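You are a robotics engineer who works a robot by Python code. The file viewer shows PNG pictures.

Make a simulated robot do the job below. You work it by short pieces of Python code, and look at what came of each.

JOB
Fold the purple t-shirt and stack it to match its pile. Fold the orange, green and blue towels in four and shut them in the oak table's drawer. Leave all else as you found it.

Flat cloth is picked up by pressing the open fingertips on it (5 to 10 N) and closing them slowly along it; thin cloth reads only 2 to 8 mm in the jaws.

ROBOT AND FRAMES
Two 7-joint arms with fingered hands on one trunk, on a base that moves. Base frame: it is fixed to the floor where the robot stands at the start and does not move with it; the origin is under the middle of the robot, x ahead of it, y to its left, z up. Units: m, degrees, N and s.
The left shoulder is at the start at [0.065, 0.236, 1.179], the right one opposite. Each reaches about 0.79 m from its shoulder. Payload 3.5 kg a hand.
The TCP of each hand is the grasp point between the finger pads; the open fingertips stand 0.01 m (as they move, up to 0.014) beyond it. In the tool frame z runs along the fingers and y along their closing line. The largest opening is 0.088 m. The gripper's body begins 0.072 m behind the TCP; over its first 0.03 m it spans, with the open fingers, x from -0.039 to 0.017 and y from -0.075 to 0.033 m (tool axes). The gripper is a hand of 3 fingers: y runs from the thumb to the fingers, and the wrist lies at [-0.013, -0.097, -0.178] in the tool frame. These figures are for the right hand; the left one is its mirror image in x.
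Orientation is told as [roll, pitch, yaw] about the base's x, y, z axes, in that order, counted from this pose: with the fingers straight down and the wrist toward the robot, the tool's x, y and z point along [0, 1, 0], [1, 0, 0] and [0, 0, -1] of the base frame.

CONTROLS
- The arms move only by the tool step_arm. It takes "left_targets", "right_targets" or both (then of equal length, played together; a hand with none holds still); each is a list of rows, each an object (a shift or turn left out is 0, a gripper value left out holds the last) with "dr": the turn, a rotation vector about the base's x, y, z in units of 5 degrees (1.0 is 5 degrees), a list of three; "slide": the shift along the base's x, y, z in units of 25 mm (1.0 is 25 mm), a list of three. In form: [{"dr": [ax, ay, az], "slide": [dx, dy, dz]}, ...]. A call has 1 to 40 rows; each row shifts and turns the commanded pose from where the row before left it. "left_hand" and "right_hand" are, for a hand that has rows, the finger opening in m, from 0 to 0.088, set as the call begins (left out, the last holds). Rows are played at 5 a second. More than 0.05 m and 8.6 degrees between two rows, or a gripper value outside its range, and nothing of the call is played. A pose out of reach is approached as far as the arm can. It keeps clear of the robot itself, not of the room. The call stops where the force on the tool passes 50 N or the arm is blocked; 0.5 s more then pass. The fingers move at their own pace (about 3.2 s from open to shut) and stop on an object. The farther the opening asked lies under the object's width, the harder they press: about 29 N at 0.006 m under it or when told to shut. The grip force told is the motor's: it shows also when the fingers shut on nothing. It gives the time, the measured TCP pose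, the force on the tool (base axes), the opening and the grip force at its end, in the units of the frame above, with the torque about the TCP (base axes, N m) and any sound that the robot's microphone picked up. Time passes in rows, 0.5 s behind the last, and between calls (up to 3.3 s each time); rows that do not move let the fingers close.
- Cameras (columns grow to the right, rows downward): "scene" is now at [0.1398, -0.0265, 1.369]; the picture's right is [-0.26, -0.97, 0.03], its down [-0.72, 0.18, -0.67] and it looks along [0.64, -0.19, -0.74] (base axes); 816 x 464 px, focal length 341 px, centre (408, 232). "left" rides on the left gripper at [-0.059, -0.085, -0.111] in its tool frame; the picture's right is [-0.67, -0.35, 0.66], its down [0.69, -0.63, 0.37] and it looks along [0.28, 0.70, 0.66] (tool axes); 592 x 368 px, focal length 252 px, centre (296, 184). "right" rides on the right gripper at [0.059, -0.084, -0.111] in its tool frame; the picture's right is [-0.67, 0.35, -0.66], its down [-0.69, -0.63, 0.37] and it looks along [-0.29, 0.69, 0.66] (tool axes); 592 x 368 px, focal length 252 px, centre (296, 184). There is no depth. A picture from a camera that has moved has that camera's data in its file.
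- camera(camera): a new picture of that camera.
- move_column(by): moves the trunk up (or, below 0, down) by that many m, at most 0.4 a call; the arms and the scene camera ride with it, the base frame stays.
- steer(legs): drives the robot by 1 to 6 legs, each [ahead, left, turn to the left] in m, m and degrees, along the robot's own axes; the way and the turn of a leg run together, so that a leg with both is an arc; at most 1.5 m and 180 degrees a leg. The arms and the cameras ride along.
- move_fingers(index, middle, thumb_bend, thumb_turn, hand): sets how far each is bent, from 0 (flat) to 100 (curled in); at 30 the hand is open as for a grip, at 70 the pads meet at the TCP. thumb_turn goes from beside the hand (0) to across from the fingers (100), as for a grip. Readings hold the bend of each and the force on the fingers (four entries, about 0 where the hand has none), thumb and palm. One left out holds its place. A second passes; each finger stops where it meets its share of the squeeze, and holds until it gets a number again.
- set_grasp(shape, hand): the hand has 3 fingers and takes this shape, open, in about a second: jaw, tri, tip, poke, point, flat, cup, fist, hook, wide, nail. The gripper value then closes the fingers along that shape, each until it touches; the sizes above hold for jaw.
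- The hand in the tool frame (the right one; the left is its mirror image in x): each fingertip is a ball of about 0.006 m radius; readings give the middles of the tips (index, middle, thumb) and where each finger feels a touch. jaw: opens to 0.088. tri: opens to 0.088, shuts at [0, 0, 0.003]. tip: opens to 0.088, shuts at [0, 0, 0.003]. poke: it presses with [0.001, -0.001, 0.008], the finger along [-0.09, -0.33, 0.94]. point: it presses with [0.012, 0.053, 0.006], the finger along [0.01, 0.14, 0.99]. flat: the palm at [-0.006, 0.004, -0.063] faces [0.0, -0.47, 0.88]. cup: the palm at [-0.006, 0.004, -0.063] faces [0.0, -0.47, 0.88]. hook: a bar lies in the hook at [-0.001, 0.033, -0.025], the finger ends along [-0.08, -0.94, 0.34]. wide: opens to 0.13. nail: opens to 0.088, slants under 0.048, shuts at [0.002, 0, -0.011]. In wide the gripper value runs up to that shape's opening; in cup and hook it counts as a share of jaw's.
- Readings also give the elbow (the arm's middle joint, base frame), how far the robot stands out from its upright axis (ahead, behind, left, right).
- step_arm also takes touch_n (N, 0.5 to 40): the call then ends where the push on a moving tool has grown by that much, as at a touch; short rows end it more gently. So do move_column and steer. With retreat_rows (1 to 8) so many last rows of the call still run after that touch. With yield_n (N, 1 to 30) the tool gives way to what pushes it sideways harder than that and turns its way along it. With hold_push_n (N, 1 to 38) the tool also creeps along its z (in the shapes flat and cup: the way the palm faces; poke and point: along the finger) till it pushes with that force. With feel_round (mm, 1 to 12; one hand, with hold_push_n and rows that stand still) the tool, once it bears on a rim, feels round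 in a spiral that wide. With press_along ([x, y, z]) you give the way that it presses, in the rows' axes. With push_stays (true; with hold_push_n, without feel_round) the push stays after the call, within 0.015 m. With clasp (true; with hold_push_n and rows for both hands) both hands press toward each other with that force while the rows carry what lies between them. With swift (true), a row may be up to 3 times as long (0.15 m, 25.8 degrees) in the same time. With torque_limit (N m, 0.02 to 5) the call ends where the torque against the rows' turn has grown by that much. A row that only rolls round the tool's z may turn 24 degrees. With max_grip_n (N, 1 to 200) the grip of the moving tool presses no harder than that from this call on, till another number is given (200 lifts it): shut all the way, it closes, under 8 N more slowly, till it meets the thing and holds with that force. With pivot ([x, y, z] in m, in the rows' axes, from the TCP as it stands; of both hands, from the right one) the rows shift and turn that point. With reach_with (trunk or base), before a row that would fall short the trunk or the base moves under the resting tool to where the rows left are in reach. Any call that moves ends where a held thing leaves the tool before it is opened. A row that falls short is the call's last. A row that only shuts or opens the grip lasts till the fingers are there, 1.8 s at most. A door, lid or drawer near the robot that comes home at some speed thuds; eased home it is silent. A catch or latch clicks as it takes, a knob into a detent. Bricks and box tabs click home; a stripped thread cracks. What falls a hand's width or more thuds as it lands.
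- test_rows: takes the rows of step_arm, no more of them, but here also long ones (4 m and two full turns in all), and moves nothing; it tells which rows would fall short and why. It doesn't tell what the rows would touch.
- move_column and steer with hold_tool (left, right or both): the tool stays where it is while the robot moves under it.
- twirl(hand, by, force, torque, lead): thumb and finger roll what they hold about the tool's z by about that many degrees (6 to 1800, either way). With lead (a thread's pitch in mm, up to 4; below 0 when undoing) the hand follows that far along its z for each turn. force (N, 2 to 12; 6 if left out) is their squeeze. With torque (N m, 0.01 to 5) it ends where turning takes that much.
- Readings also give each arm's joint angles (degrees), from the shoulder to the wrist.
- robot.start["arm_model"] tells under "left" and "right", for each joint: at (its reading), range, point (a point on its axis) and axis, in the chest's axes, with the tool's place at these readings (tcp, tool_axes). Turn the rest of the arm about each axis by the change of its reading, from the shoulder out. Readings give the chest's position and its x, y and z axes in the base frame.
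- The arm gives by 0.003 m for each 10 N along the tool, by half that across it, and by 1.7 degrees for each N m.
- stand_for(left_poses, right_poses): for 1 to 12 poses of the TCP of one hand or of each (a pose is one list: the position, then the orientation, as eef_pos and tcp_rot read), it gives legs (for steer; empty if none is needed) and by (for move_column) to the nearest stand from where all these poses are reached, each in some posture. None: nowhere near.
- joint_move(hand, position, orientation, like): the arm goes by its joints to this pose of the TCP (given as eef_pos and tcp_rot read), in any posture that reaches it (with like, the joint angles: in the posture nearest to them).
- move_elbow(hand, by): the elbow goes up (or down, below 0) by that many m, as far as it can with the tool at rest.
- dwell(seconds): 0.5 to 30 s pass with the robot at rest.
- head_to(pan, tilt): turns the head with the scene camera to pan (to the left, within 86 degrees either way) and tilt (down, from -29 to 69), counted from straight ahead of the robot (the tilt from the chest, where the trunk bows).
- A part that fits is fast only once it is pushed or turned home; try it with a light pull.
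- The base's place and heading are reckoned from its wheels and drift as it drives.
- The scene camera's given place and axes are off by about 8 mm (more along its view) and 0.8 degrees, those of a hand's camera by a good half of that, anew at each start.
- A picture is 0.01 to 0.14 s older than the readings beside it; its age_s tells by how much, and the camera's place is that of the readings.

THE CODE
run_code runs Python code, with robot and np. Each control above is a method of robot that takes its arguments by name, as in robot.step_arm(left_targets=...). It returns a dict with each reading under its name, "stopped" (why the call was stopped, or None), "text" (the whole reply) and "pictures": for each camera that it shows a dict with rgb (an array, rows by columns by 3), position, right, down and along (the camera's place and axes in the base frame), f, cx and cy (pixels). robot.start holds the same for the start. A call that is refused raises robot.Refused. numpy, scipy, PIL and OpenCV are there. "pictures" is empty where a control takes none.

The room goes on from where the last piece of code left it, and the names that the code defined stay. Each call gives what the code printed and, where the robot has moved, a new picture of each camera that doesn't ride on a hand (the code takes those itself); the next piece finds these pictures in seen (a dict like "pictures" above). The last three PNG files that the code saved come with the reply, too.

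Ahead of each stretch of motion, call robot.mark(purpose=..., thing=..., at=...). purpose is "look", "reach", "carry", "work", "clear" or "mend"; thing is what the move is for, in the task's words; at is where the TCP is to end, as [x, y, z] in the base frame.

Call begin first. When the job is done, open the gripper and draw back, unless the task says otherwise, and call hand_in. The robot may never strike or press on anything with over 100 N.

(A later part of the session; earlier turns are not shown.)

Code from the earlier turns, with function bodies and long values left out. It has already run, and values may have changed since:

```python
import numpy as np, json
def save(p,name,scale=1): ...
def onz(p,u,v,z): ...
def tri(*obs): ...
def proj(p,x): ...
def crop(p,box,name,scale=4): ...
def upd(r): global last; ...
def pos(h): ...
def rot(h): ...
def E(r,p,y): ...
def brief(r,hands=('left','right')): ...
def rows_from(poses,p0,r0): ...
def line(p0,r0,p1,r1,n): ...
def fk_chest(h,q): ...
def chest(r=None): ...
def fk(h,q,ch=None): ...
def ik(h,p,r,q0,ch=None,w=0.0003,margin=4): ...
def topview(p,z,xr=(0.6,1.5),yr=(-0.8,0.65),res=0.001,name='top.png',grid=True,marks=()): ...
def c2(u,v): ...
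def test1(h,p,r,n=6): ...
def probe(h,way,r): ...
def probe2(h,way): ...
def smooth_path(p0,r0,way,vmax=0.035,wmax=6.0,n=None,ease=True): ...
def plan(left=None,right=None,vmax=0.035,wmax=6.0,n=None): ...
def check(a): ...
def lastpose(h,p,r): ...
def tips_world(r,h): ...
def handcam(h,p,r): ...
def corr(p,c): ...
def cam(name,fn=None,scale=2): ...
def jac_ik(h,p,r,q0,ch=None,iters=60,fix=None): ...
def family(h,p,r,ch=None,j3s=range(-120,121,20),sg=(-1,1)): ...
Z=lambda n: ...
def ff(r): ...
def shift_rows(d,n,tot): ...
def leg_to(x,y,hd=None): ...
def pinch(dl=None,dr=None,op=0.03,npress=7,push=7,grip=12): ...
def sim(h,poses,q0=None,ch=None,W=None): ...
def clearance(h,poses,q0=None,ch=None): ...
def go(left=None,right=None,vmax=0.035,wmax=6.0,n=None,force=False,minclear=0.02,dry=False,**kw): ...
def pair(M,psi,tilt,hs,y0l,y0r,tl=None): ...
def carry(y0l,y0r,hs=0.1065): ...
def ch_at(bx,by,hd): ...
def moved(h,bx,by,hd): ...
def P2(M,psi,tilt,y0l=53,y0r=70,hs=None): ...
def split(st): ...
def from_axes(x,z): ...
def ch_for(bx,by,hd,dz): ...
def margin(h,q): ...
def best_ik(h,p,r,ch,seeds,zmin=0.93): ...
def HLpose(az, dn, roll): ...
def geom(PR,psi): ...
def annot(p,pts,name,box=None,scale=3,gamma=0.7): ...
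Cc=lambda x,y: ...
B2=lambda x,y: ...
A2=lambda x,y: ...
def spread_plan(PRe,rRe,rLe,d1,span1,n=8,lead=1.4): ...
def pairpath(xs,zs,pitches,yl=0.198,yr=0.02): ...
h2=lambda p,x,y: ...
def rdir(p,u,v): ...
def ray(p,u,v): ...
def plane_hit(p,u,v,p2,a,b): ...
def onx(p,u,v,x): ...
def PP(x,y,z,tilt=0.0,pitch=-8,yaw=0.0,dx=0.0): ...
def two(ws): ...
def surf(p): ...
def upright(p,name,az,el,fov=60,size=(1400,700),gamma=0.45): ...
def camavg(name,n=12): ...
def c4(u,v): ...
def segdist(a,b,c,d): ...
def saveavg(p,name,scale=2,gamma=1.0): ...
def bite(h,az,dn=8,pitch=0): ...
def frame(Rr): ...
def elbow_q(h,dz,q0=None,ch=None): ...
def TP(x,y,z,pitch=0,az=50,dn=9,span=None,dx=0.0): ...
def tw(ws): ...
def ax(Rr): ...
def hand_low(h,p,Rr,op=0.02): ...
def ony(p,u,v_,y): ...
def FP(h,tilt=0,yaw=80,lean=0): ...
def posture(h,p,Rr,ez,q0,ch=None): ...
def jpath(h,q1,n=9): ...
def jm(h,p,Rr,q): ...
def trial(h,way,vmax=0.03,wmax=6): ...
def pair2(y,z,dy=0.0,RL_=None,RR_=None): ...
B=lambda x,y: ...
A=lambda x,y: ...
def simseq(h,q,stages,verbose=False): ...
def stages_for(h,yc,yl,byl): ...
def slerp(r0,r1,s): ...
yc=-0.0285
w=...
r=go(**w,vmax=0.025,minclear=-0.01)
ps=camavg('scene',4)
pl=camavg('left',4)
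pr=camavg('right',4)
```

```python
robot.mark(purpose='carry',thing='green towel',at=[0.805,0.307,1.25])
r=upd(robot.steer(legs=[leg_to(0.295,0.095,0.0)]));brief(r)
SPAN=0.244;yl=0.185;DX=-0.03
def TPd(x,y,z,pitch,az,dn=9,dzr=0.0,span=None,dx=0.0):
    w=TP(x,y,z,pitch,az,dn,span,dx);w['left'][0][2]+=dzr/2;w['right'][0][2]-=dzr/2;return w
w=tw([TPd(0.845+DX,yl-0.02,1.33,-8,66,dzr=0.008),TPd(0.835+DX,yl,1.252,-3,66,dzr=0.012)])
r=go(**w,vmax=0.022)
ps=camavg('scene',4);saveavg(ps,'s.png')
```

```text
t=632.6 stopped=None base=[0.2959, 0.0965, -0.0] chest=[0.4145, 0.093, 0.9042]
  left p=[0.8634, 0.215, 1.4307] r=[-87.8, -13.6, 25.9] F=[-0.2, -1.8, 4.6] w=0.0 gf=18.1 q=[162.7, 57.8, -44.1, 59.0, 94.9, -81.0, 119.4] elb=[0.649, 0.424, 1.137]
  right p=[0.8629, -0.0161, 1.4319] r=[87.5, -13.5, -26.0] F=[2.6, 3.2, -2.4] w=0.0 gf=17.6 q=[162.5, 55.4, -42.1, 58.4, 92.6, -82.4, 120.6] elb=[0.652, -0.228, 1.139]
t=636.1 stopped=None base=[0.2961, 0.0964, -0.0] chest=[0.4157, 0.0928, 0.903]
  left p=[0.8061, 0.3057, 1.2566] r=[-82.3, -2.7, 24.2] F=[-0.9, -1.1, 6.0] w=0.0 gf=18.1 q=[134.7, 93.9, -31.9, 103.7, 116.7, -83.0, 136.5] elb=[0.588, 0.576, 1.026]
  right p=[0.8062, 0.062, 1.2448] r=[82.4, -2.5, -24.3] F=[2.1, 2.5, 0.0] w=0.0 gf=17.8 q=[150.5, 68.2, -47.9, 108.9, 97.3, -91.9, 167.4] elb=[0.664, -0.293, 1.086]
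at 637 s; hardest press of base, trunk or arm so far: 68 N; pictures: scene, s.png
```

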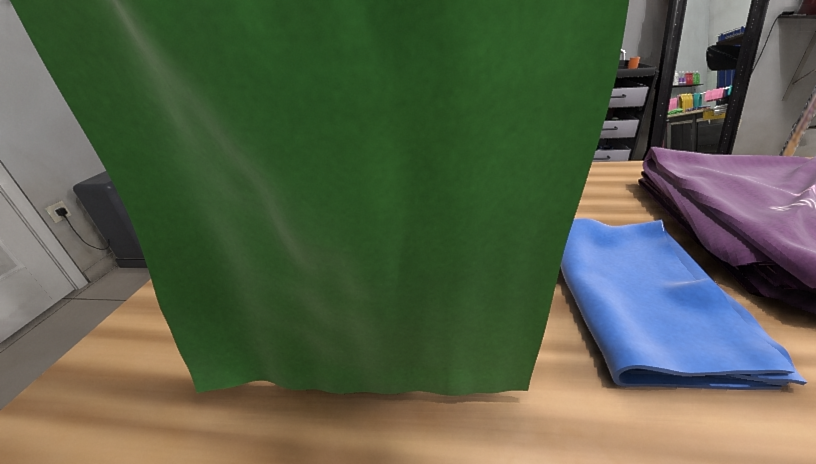

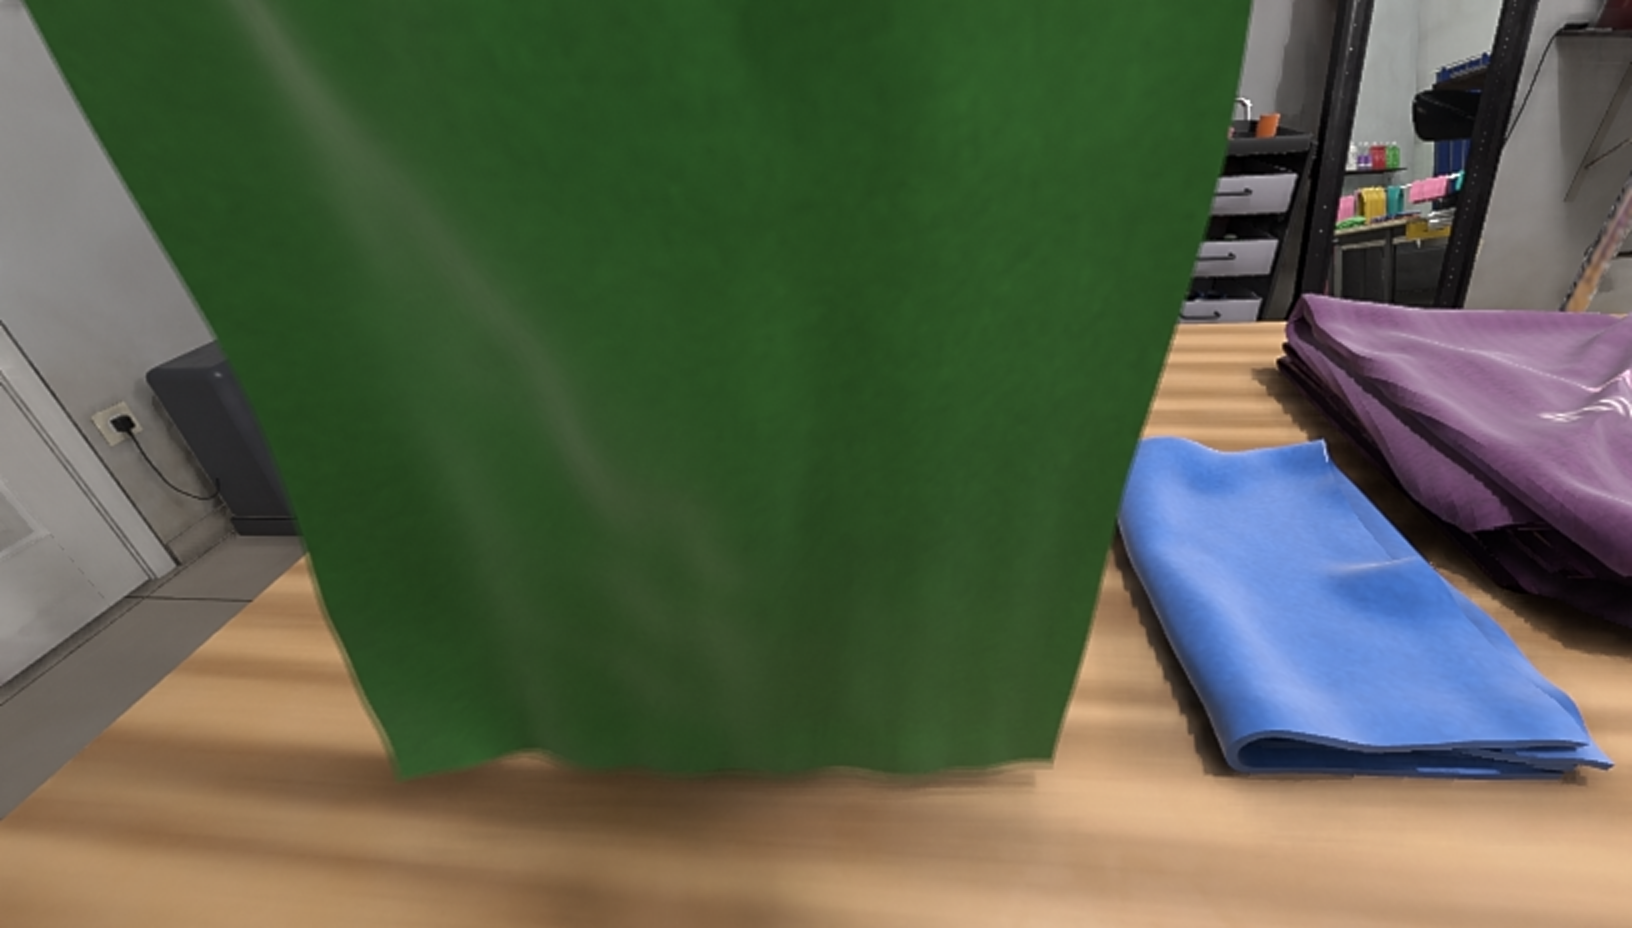

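```python
robot.mark(purpose='work',thing='green towel',at=[1.09,0.307,0.99])
w=tw([TPd(0.845+DX,yl,1.236,-2,66,dzr=0.012),TPd(0.975+DX,yl,1.114,5,66,dzr=0.012),TPd(1.122+DX,yl,0.99,15,66,dzr=0.012)])
r=go(**w,vmax=0.02)
ps=camavg('scene',4);saveavg(ps,'s.png');pl=camavg('left',4);pr=camavg('right',4);saveavg(pl,'l.png');saveavg(pr,'r.png')
```

```text
t=642.3 stopped=None base=[0.2961, 0.0964, -0.0] chest=[0.4164, 0.0927, 0.9047]
  left p=[1.0925, 0.3073, 0.996] r=[-75.0, 13.6, 24.7] F=[-1.5, -1.3, 4.4] w=0.0 gf=18.6 q=[104.8, 72.2, -43.5, 76.3, 103.8, -53.3, 104.2] elb=[0.695, 0.529, 0.933]
  right p=[1.0924, 0.063, 0.9838] r=[74.9, 13.4, -24.3] F=[2.3, 3.7, -1.0] w=0.0 gf=18.1 q=[115.8, 53.9, -55.7, 79.4, 76.9, -53.2, 135.1] elb=[0.75, -0.257, 0.943]
at 643 s; hardest press of base, trunk or arm so far: 68 N; pictures: scene, s.png, l.png, r.png
```

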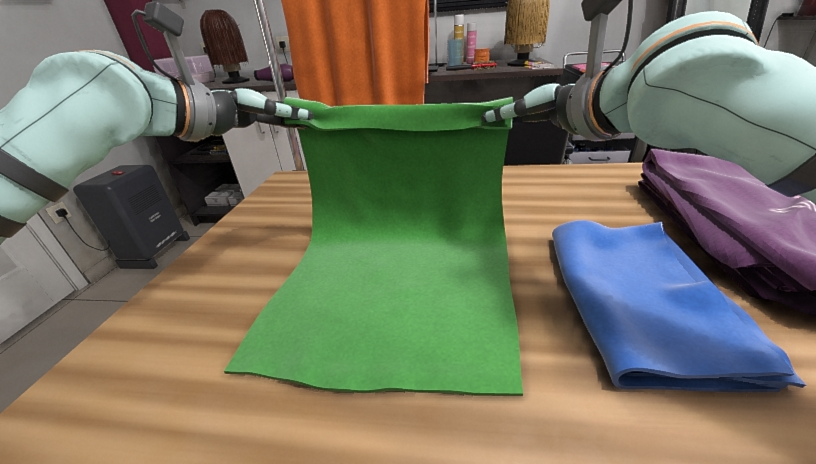

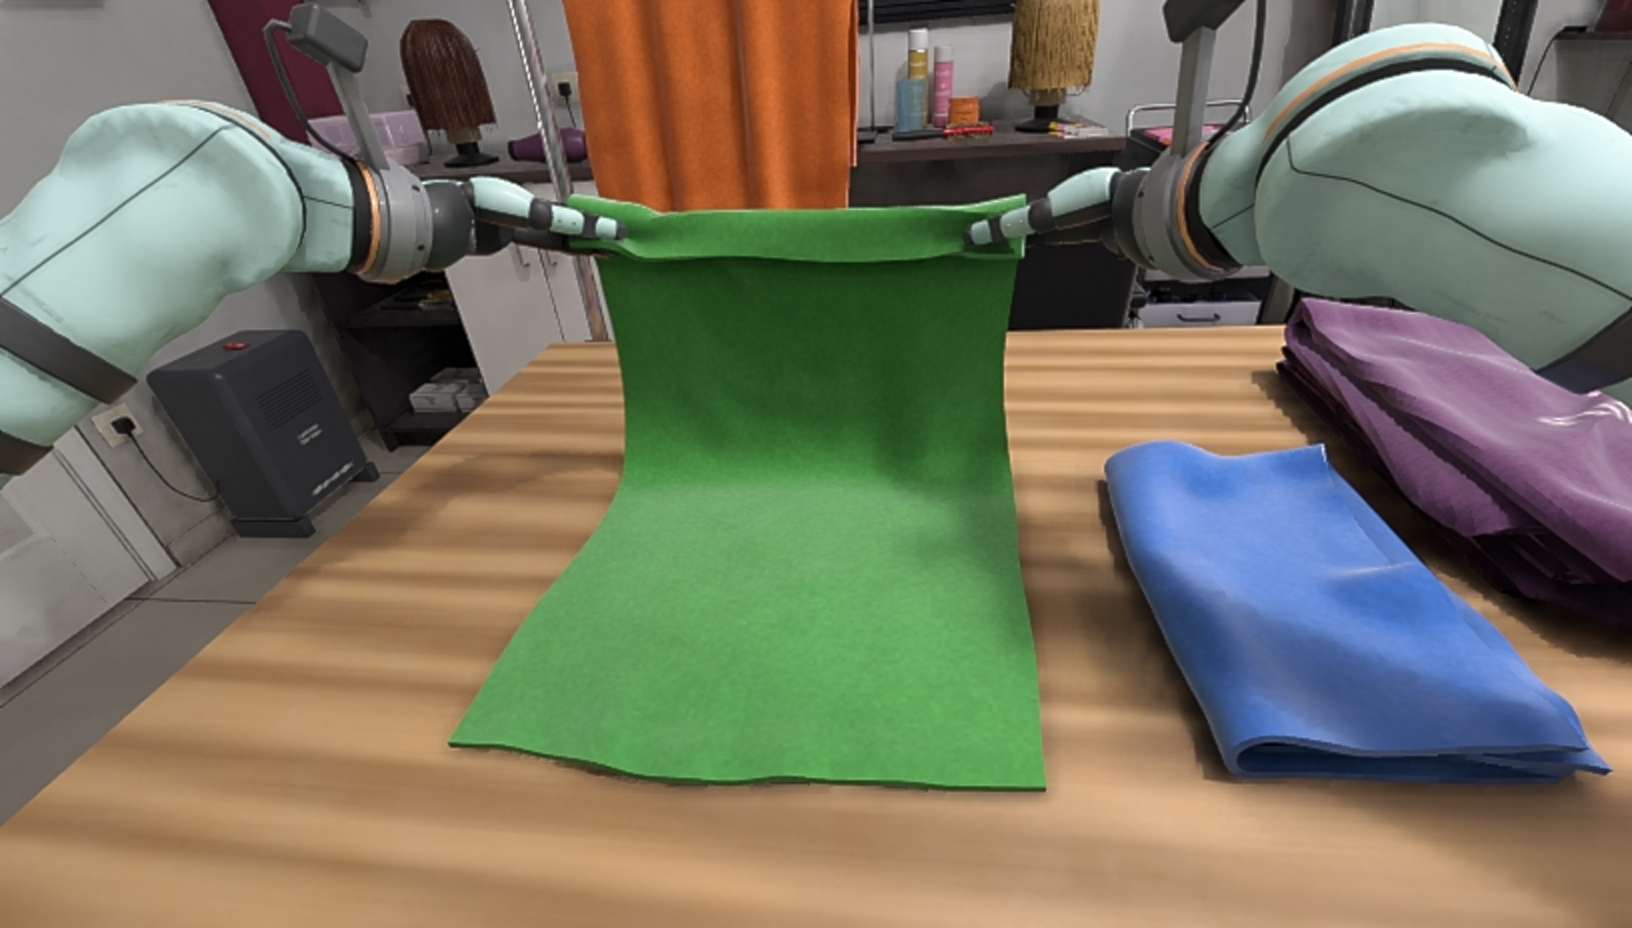

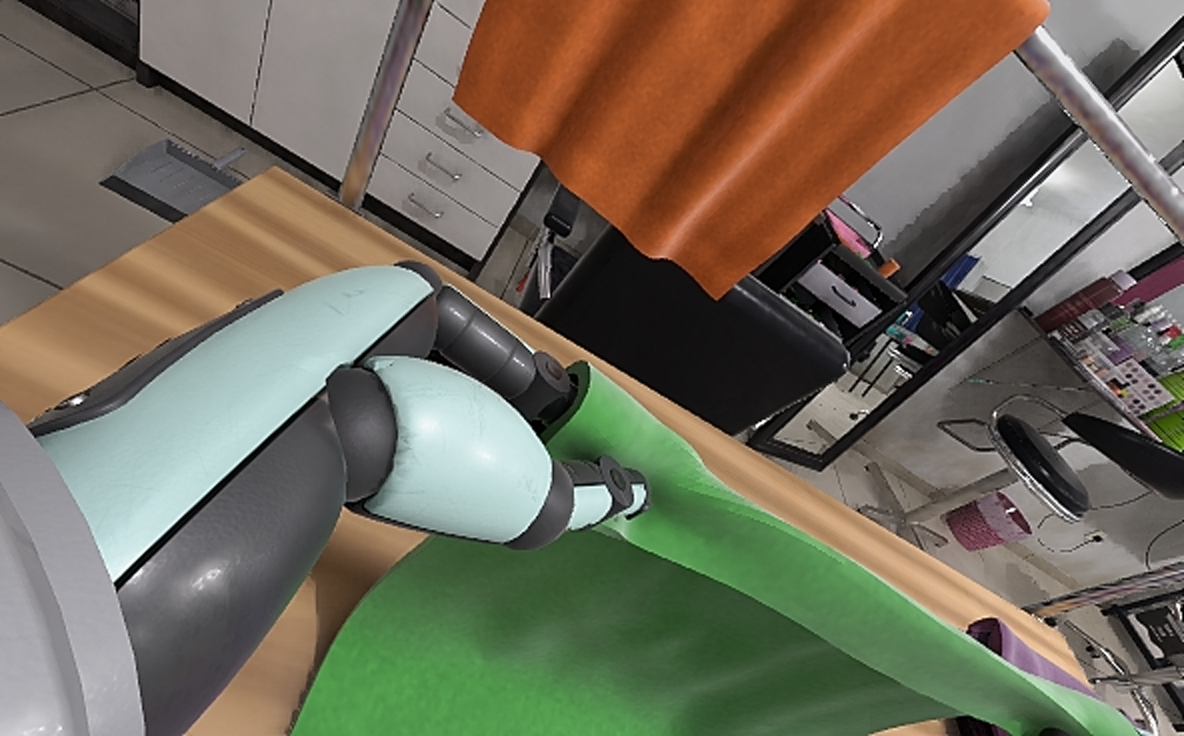

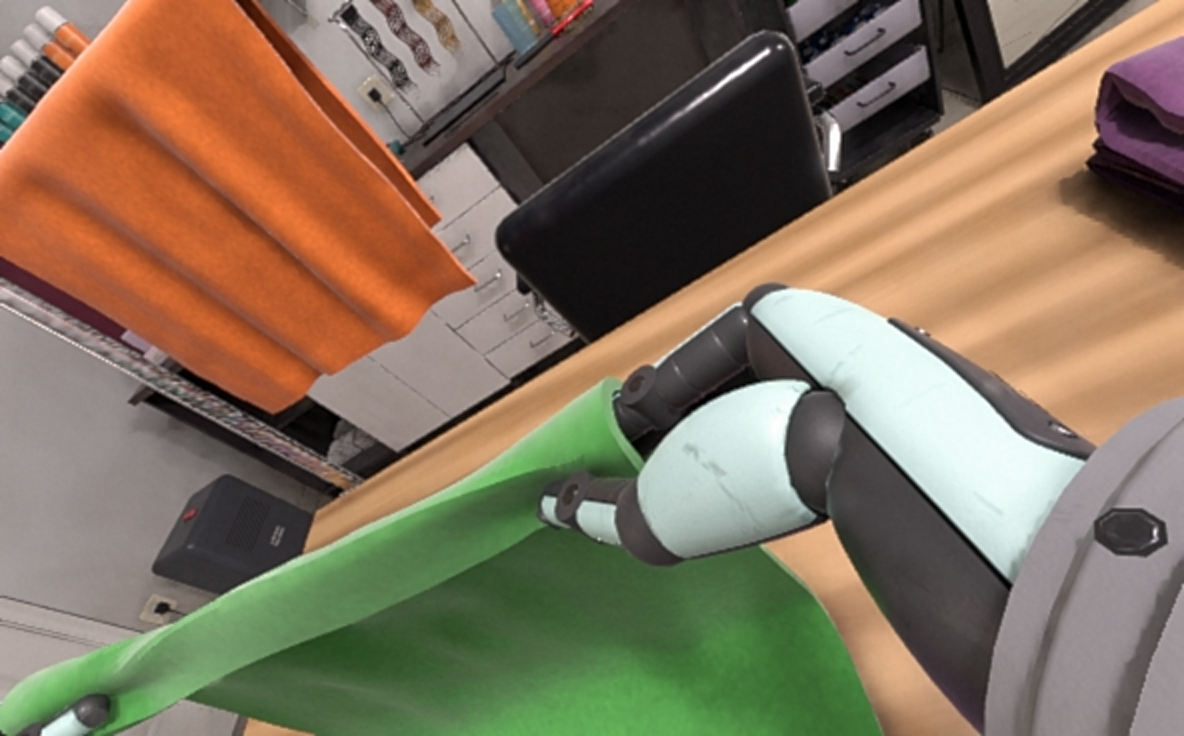

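```python
topview(ps,0.805,xr=(0.75,1.2),yr=(-0.22,0.42),res=0.0006,name='top.png')
for n,(u,v) in dict(L=(450,743),L2=(560,757),M=(680,778),M2=(830,778),R=(1045,787),Lf=(610,510),Rf=(1015,510)).items(): print(n,onz(*h2(ps,u,v),0.806).round(3))
w=tw([TPd(1.06+DX,yl,0.957,33,70,12,0.008),TPd(0.985+DX,yl,0.90,50,73,15,0.004),TPd(0.925+DX,yl,0.865,64,76,20,0.0)])
go(**w,vmax=0.018,dry=True)
```

```text
L [0.838 0.337 0.806]
L2 [0.835 0.276 0.806]
M [0.829 0.213 0.806]
M2 [0.835 0.143 0.806]
R [0.838 0.048 0.806]
Lf [1.039 0.332 0.806]
Rf [1.049 0.036 0.806]
clear left 0.069 (0, np.float64(0.0)) end q [ 99.  89. -53.  96. 153. -92. 125.] elbow [0.633 0.583 0.944] maxerr 0.0003
clear right 0.078 (16, np.float64(0.0)) end q [112.  66. -60. 101. 134. -81. 148.] elbow [ 0.722 -0.311  0.942] maxerr 0.0003
rows 17 ok True
at 643 s; hardest press of base, trunk or arm so far: 68 N; pictures: scene, top.png
```

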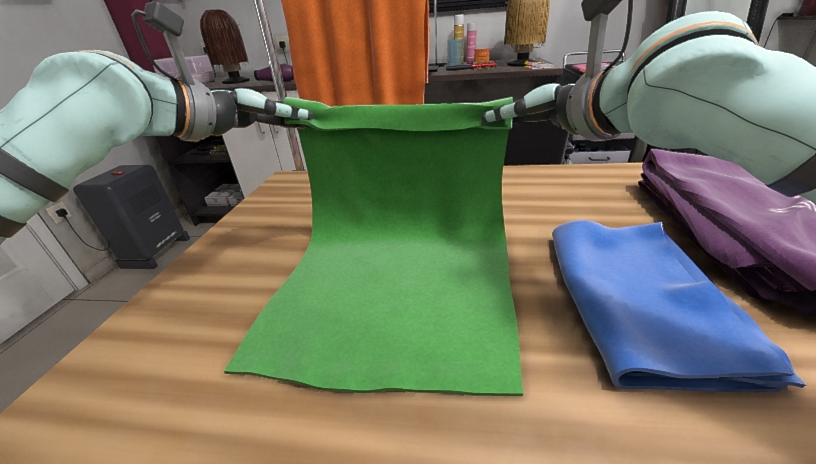

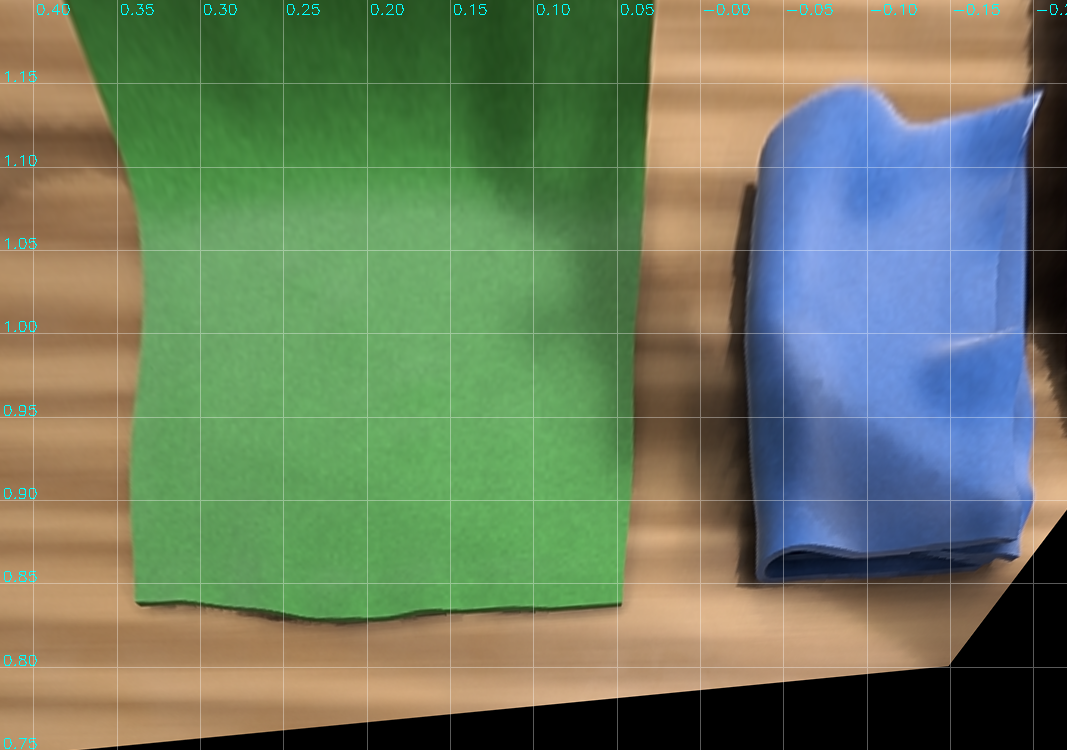

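```python
DX=-0.019;yl=0.191
robot.mark(purpose='work',thing='green towel',at=[0.86,0.313,0.84])
w=tw([TPd(1.06+DX,yl-0.003,0.957,33,70,12,0.008),TPd(0.985+DX,yl,0.905,50,73,15,0.004),TPd(0.905+DX,yl,0.864,66,76,19,0.0)])
r=go(**w,vmax=0.018)
ps=camavg('scene',4);saveavg(ps,'s.png');pl=camavg('left',4);pr=camavg('right',4);saveavg(pl,'l.png');saveavg(pr,'r.png')
```

```text
t=647.6 stopped=None base=[0.2961, 0.0964, -0.0] chest=[0.4158, 0.0928, 0.9047]
  left p=[0.8868, 0.3134, 0.8638] r=[-42.6, 62.4, 31.0] F=[-0.6, -1.8, 2.8] w=0.0 gf=17.9 q=[97.6, 90.6, -51.5, 97.2, 155.3, -93.1, 125.8] elb=[0.62, 0.586, 0.947]
  right p=[0.8861, 0.0694, 0.864] r=[41.9, 62.3, -32.2] F=[1.8, 2.5, -0.7] w=0.0 gf=17.9 q=[112.4, 65.6, -59.8, 102.4, 134.3, -81.3, 151.8] elb=[0.72, -0.311, 0.943]
at 648 s; hardest press of base, trunk or arm so far: 68 N; pictures: scene, s.png, l.png, r.png
```

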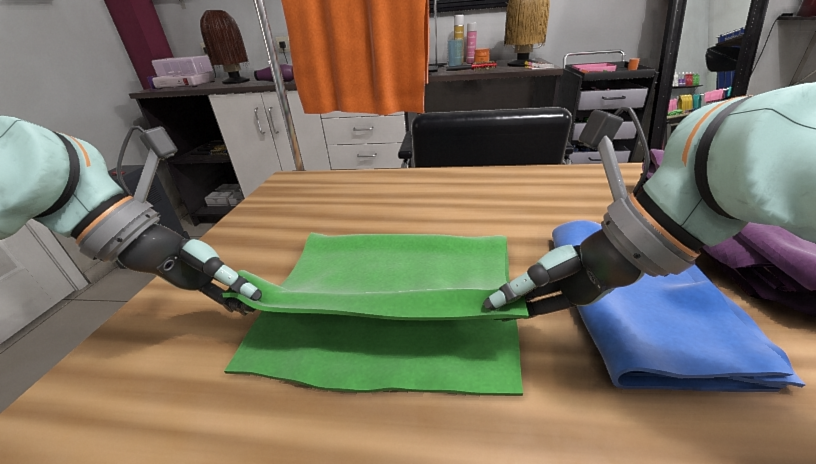

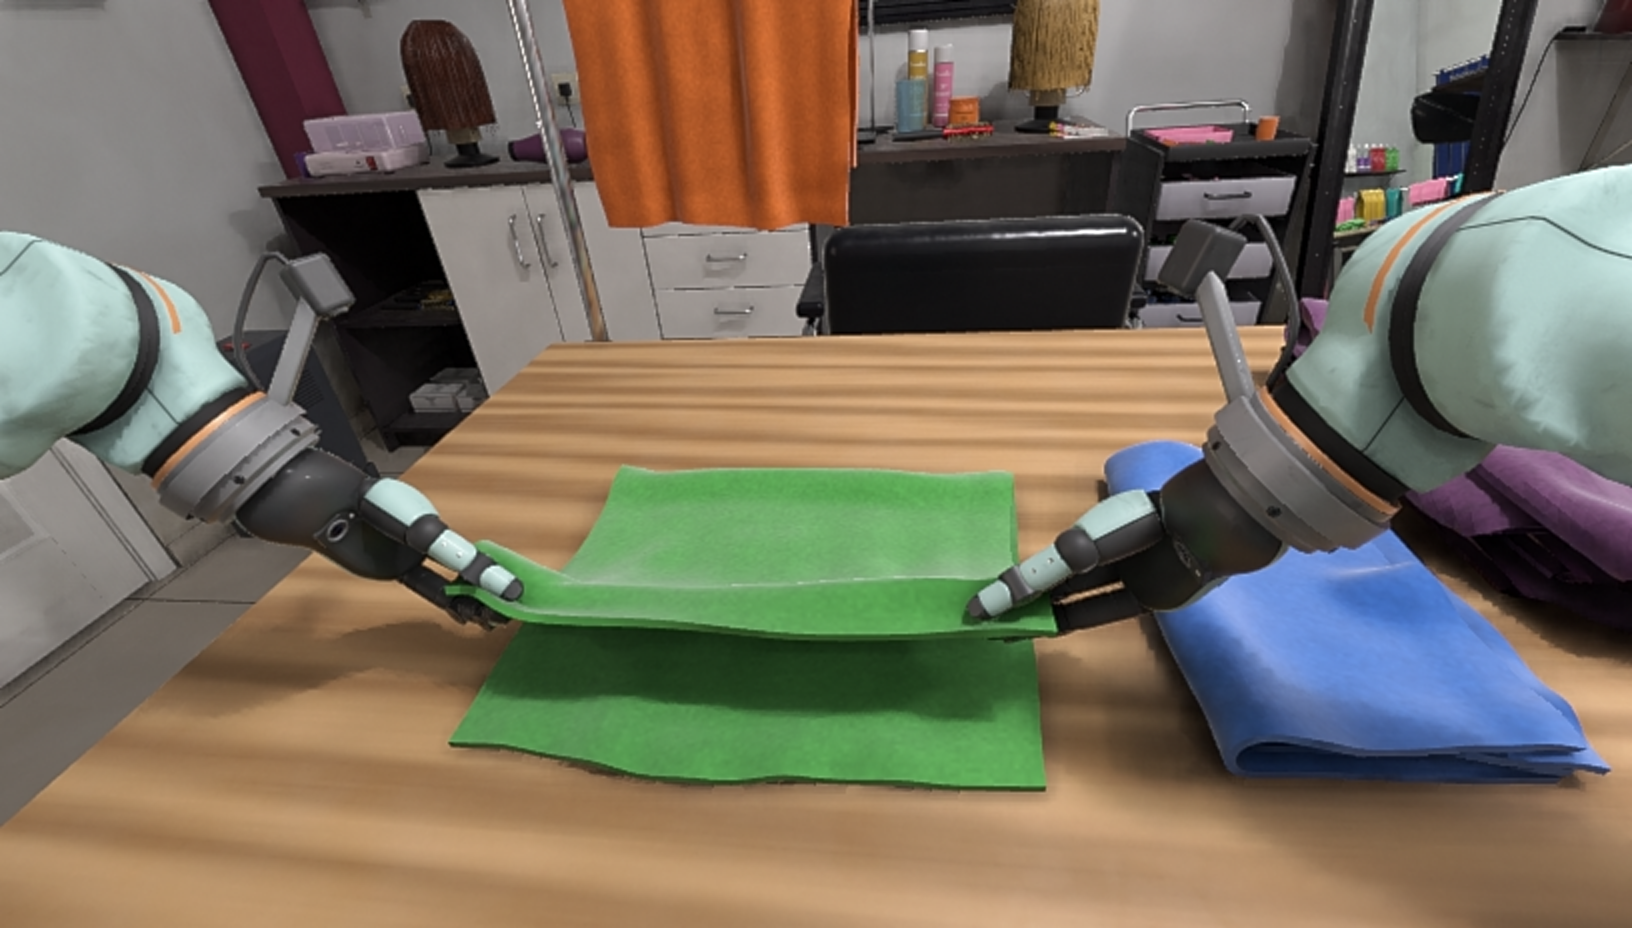

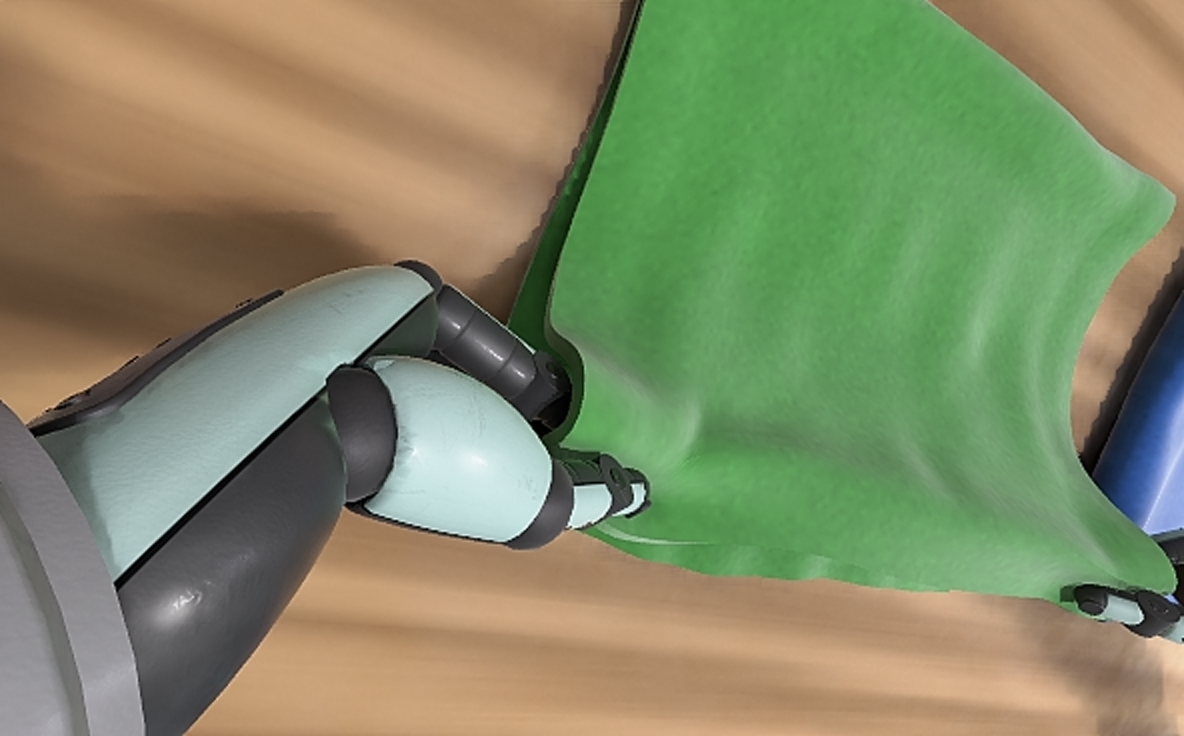

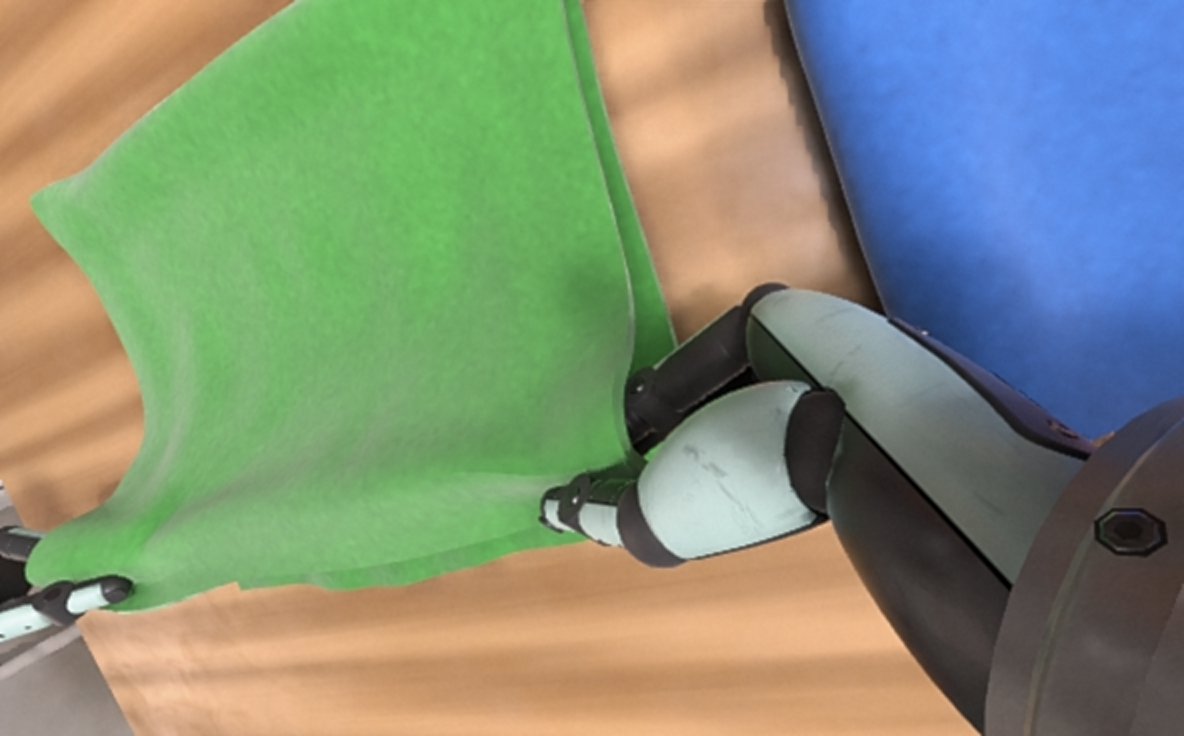

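```python
for n,(u,v) in dict(L=(447,590),M=(800,632),R=(1057,632)).items(): print(n,[onz(*h2(ps,u,v),z).round(3) for z in (0.85,0.86,0.87)])
print('fold',onz(*h2(ps,622,466),0.826).round(3),onz(*h2(ps,1013,474),0.826).round(3))
def hpts(h,p,Rr,op=0.014):
    s=1 if h=='right' else -1;M=ax(Rr)
    pts=np.array([[s*x,y,z] for x in (-0.039,0.017) for y in (-0.075,0.033) for z in (-0.072,-0.102)]+[[0,op/2+0.013,0],[-s*0.016,op/4+0.034,-0.03],[-s*0.016,0.035,-0.06],[s*0.012,0.035,-0.06]])
    return pts@M.T+p
for dn in (20,25):
    w=TPd(0.857,yl,0.842,70,76,dn);P=hpts('right',*w['right']);print(dn);print(P[np.argsort(P[:,2])[:6]].round(3))
go(**tw([TPd(0.857,yl,0.842,70,76,24)]),dry=True)
```

```text
L [array([0.901, 0.362, 0.85 ]), array([0.891, 0.352, 0.86 ]), array([0.88 , 0.341, 0.87 ])]
M [array([0.882, 0.161, 0.85 ]), array([0.872, 0.159, 0.86 ]), array([0.862, 0.156, 0.87 ])]
R [array([0.889, 0.039, 0.85 ]), array([0.879, 0.042, 0.86 ]), array([0.869, 0.045, 0.87 ])]
fold [1.07  0.33  0.826] [1.064 0.037 0.826]
20
[[ 0.862  0.027  0.814]
 [ 0.864  0.064  0.824]
 [ 0.869  0.001  0.826]
 [ 0.85  -0.018  0.826]
 [ 0.894  0.01   0.833]
 [ 0.857 -0.045  0.836]]
25
[[ 0.865  0.027  0.815]
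 [ 0.864  0.064  0.824]
 [ 0.874  0.001  0.828]
 [ 0.857 -0.018  0.829]
 [ 0.899  0.013  0.834]
 [ 0.866 -0.045  0.839]]
clear left 0.098 (2, np.float64(0.2)) end q [ 96.  91. -53. 100. 159. -97. 127.] elbow [0.621 0.591 0.943] maxerr 0.0002
clear right 0.07 (2, np.float64(0.0)) end q [110.  66. -61. 104. 139. -84. 150.] elbow [ 0.723 -0.312  0.934] maxerr 0.0003
rows 3 ok True
at 648 s; hardest press of base, trunk or arm so far: 68 N; pictures: scene
```

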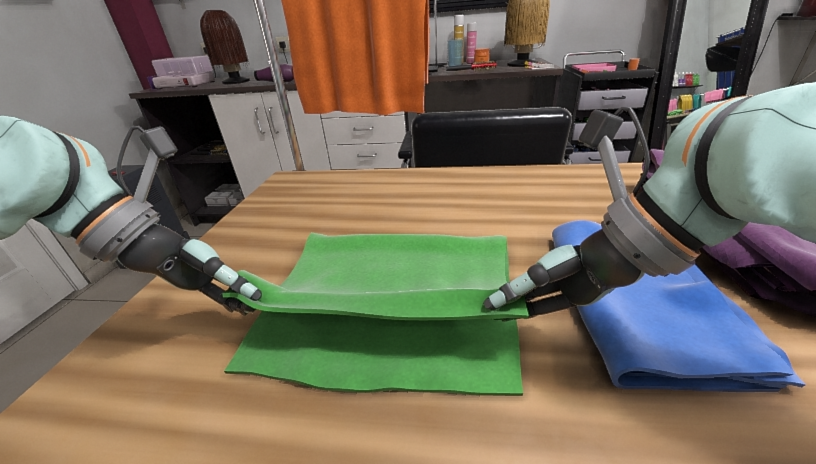

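```python
r=go(**tw([TPd(0.856,yl,0.843,70,76,23)]),vmax=0.01)
robot.mark(purpose='clear',thing='green towel',at=[0.856,0.37,0.885])
r=upd(robot.step_arm(left_targets=Z(3),right_targets=Z(3),left_hand=0.014,right_hand=0.014))
r=go(**tw([TPd(0.856,yl,0.853,70,76,23,span=SPAN+0.06),TPd(0.856,yl,0.885,70,76,23,span=SPAN+0.12)]),vmax=0.012)
ps=camavg('scene',4);saveavg(ps,'s.png');pl=camavg('left',4);pr=camavg('right',4);saveavg(pl,'l.png');saveavg(pr,'r.png')
```

```text
t=649.3 stopped=None base=[0.2961, 0.0964, -0.0] chest=[0.4157, 0.0927, 0.9048]
  left p=[0.8561, 0.3122, 0.8433] r=[-33.6, 66.0, 36.0] F=[-0.1, -4.0, 3.9] w=0.0 gf=17.8 q=[95.7, 92.5, -52.7, 101.2, 159.0, -95.5, 126.5] elb=[0.611, 0.59, 0.947]
  right p=[0.8568, 0.068, 0.843] r=[33.4, 65.9, -36.1] F=[2.5, 2.2, -0.1] w=0.0 gf=18.4 q=[110.6, 66.3, -60.6, 105.3, 138.7, -82.7, 151.2] elb=[0.717, -0.316, 0.936]
left hand would fall short: row 8, 9 (row 8: joint 5 at its end (1 is at the shoulder); short by 0.006 m and 0.0 degrees; another posture of the arm reaches the last pose; with reach_with the robot looks for a place from which the rows are in reach)
left fingertips at the last pose, as now bent (base frame): [[0.864, 0.371, 0.872], [0.851, 0.377, 0.871], [0.851, 0.367, 0.897]]
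right fingertips at the last pose, as now bent (base frame): [[0.861, 0.01, 0.877], [0.85, 0.006, 0.874], [0.854, 0.012, 0.89]]
Traceback (most recent call last):
  File "code241", line 4, in <module>
    r=go(**tw([TPd(0.856,yl,0.853,70,76,23,span=SPAN+0.06),TPd(0.856,yl,0.885,70,76,23,span=SPAN+0.12)]),vmax=0.012)
  File "code55", line 26, in go
    if not ok and not force: raise RuntimeError('not in reach or not clear')
                             ^^^^^^^^^^^^^^^^^^^^^^^^^^^^^^^^^^^^^^^^^^^^^^^
RuntimeError: not in reach or not clear
at 651 s; hardest press of base, trunk or arm so far: 68 N; pictures: scene
```

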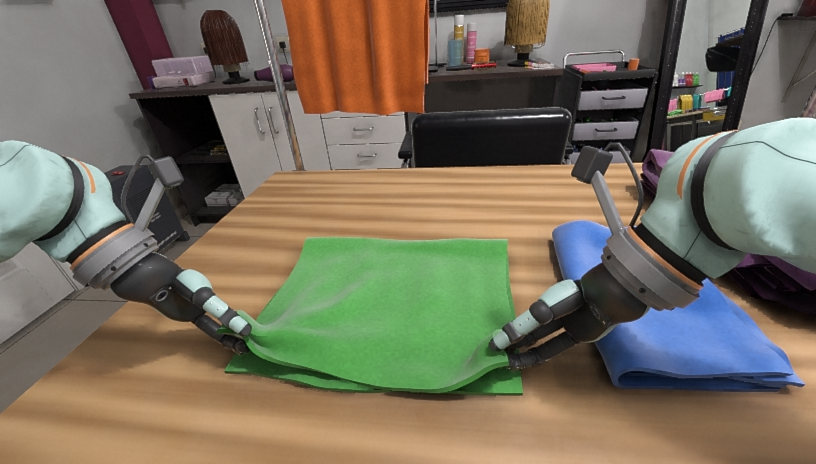

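```python
w=tw([TPd(0.856,yl,0.851,66,74,21,span=SPAN+0.065),TPd(0.856,yl,0.885,58,70,18,span=SPAN+0.12)])
r=go(**w,vmax=0.012)
ps=camavg('scene',6);saveavg(ps,'s.png');pl=camavg('left',4);pr=camavg('right',4);saveavg(pl,'l.png');topview(ps,0.81,xr=(0.75,1.2),yr=(-0.22,0.42),res=0.0006,name='top.png');
```

```text
t=653.6 stopped=None base=[0.2961, 0.0964, -0.0] chest=[0.4152, 0.0927, 0.9048]
  left p=[0.856, 0.3734, 0.885] r=[-43.3, 52.9, 34.5] F=[-0.7, -1.6, 3.5] w=0.0148 gf=0.0 q=[93.0, 106.4, -48.0, 104.7, 154.8, -87.3, 118.0] elb=[0.547, 0.607, 0.979]
  right p=[0.8558, 0.0087, 0.885] r=[43.6, 52.9, -34.0] F=[1.1, 2.8, -1.2] w=0.0111 gf=0.1 q=[112.9, 79.8, -56.9, 115.8, 131.7, -81.6, 154.8] elb=[0.669, -0.363, 0.965]
at 654 s; hardest press of base, trunk or arm so far: 68 N; pictures: scene, s.png, l.png, top.png
```

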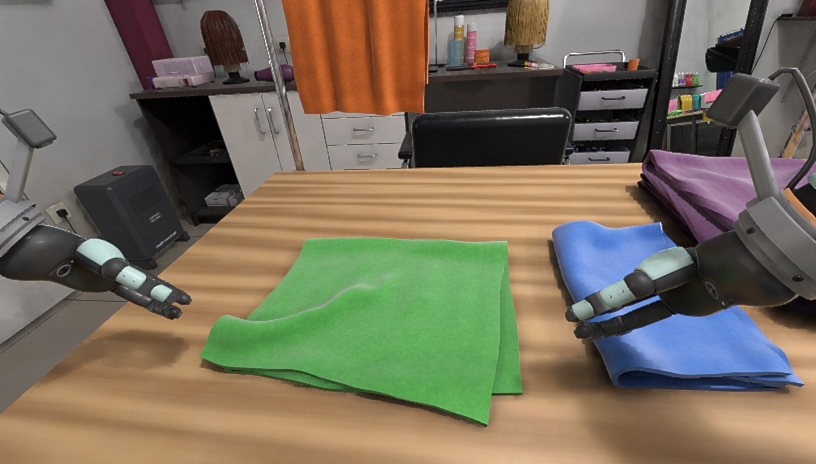

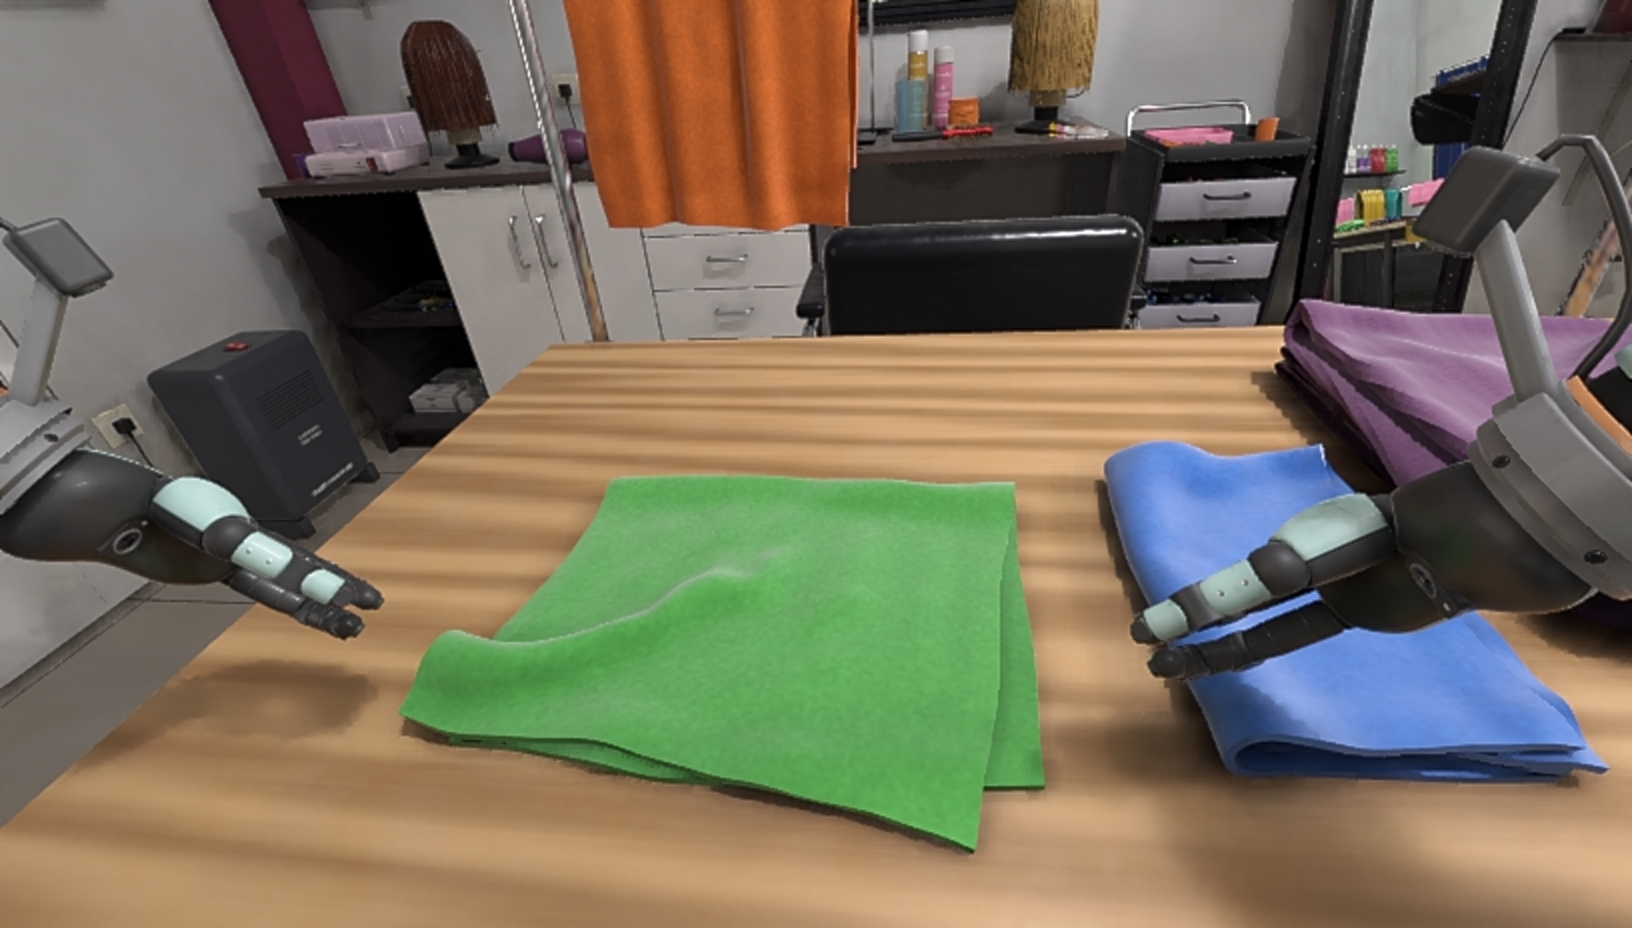

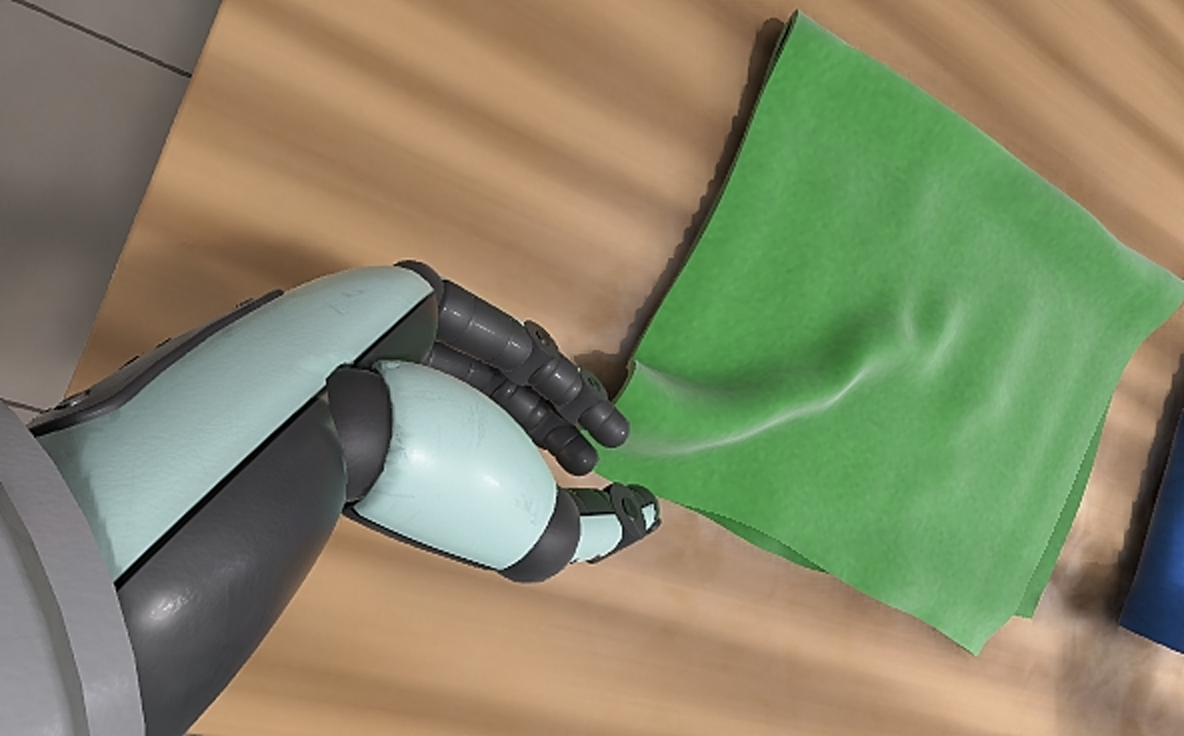

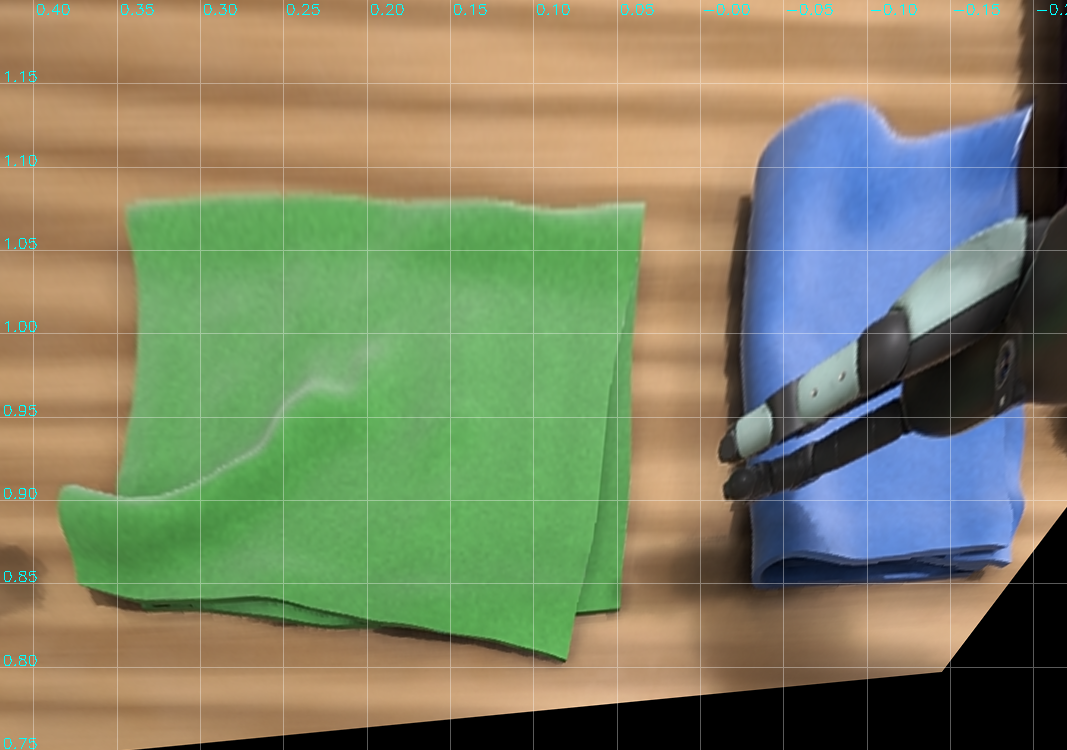

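```python
annot(pr,[],'r.png',scale=2,gamma=0.9)
annot(ps,[],'a.png',box=(180,270,380,400),scale=6,gamma=0.9)
annot(pl,[],'b.png',box=(270,150,430,300),scale=6,gamma=0.9)
```

```text
at 654 s; hardest press of base, trunk or arm so far: 68 N; pictures: r.png, a.png, b.png
```

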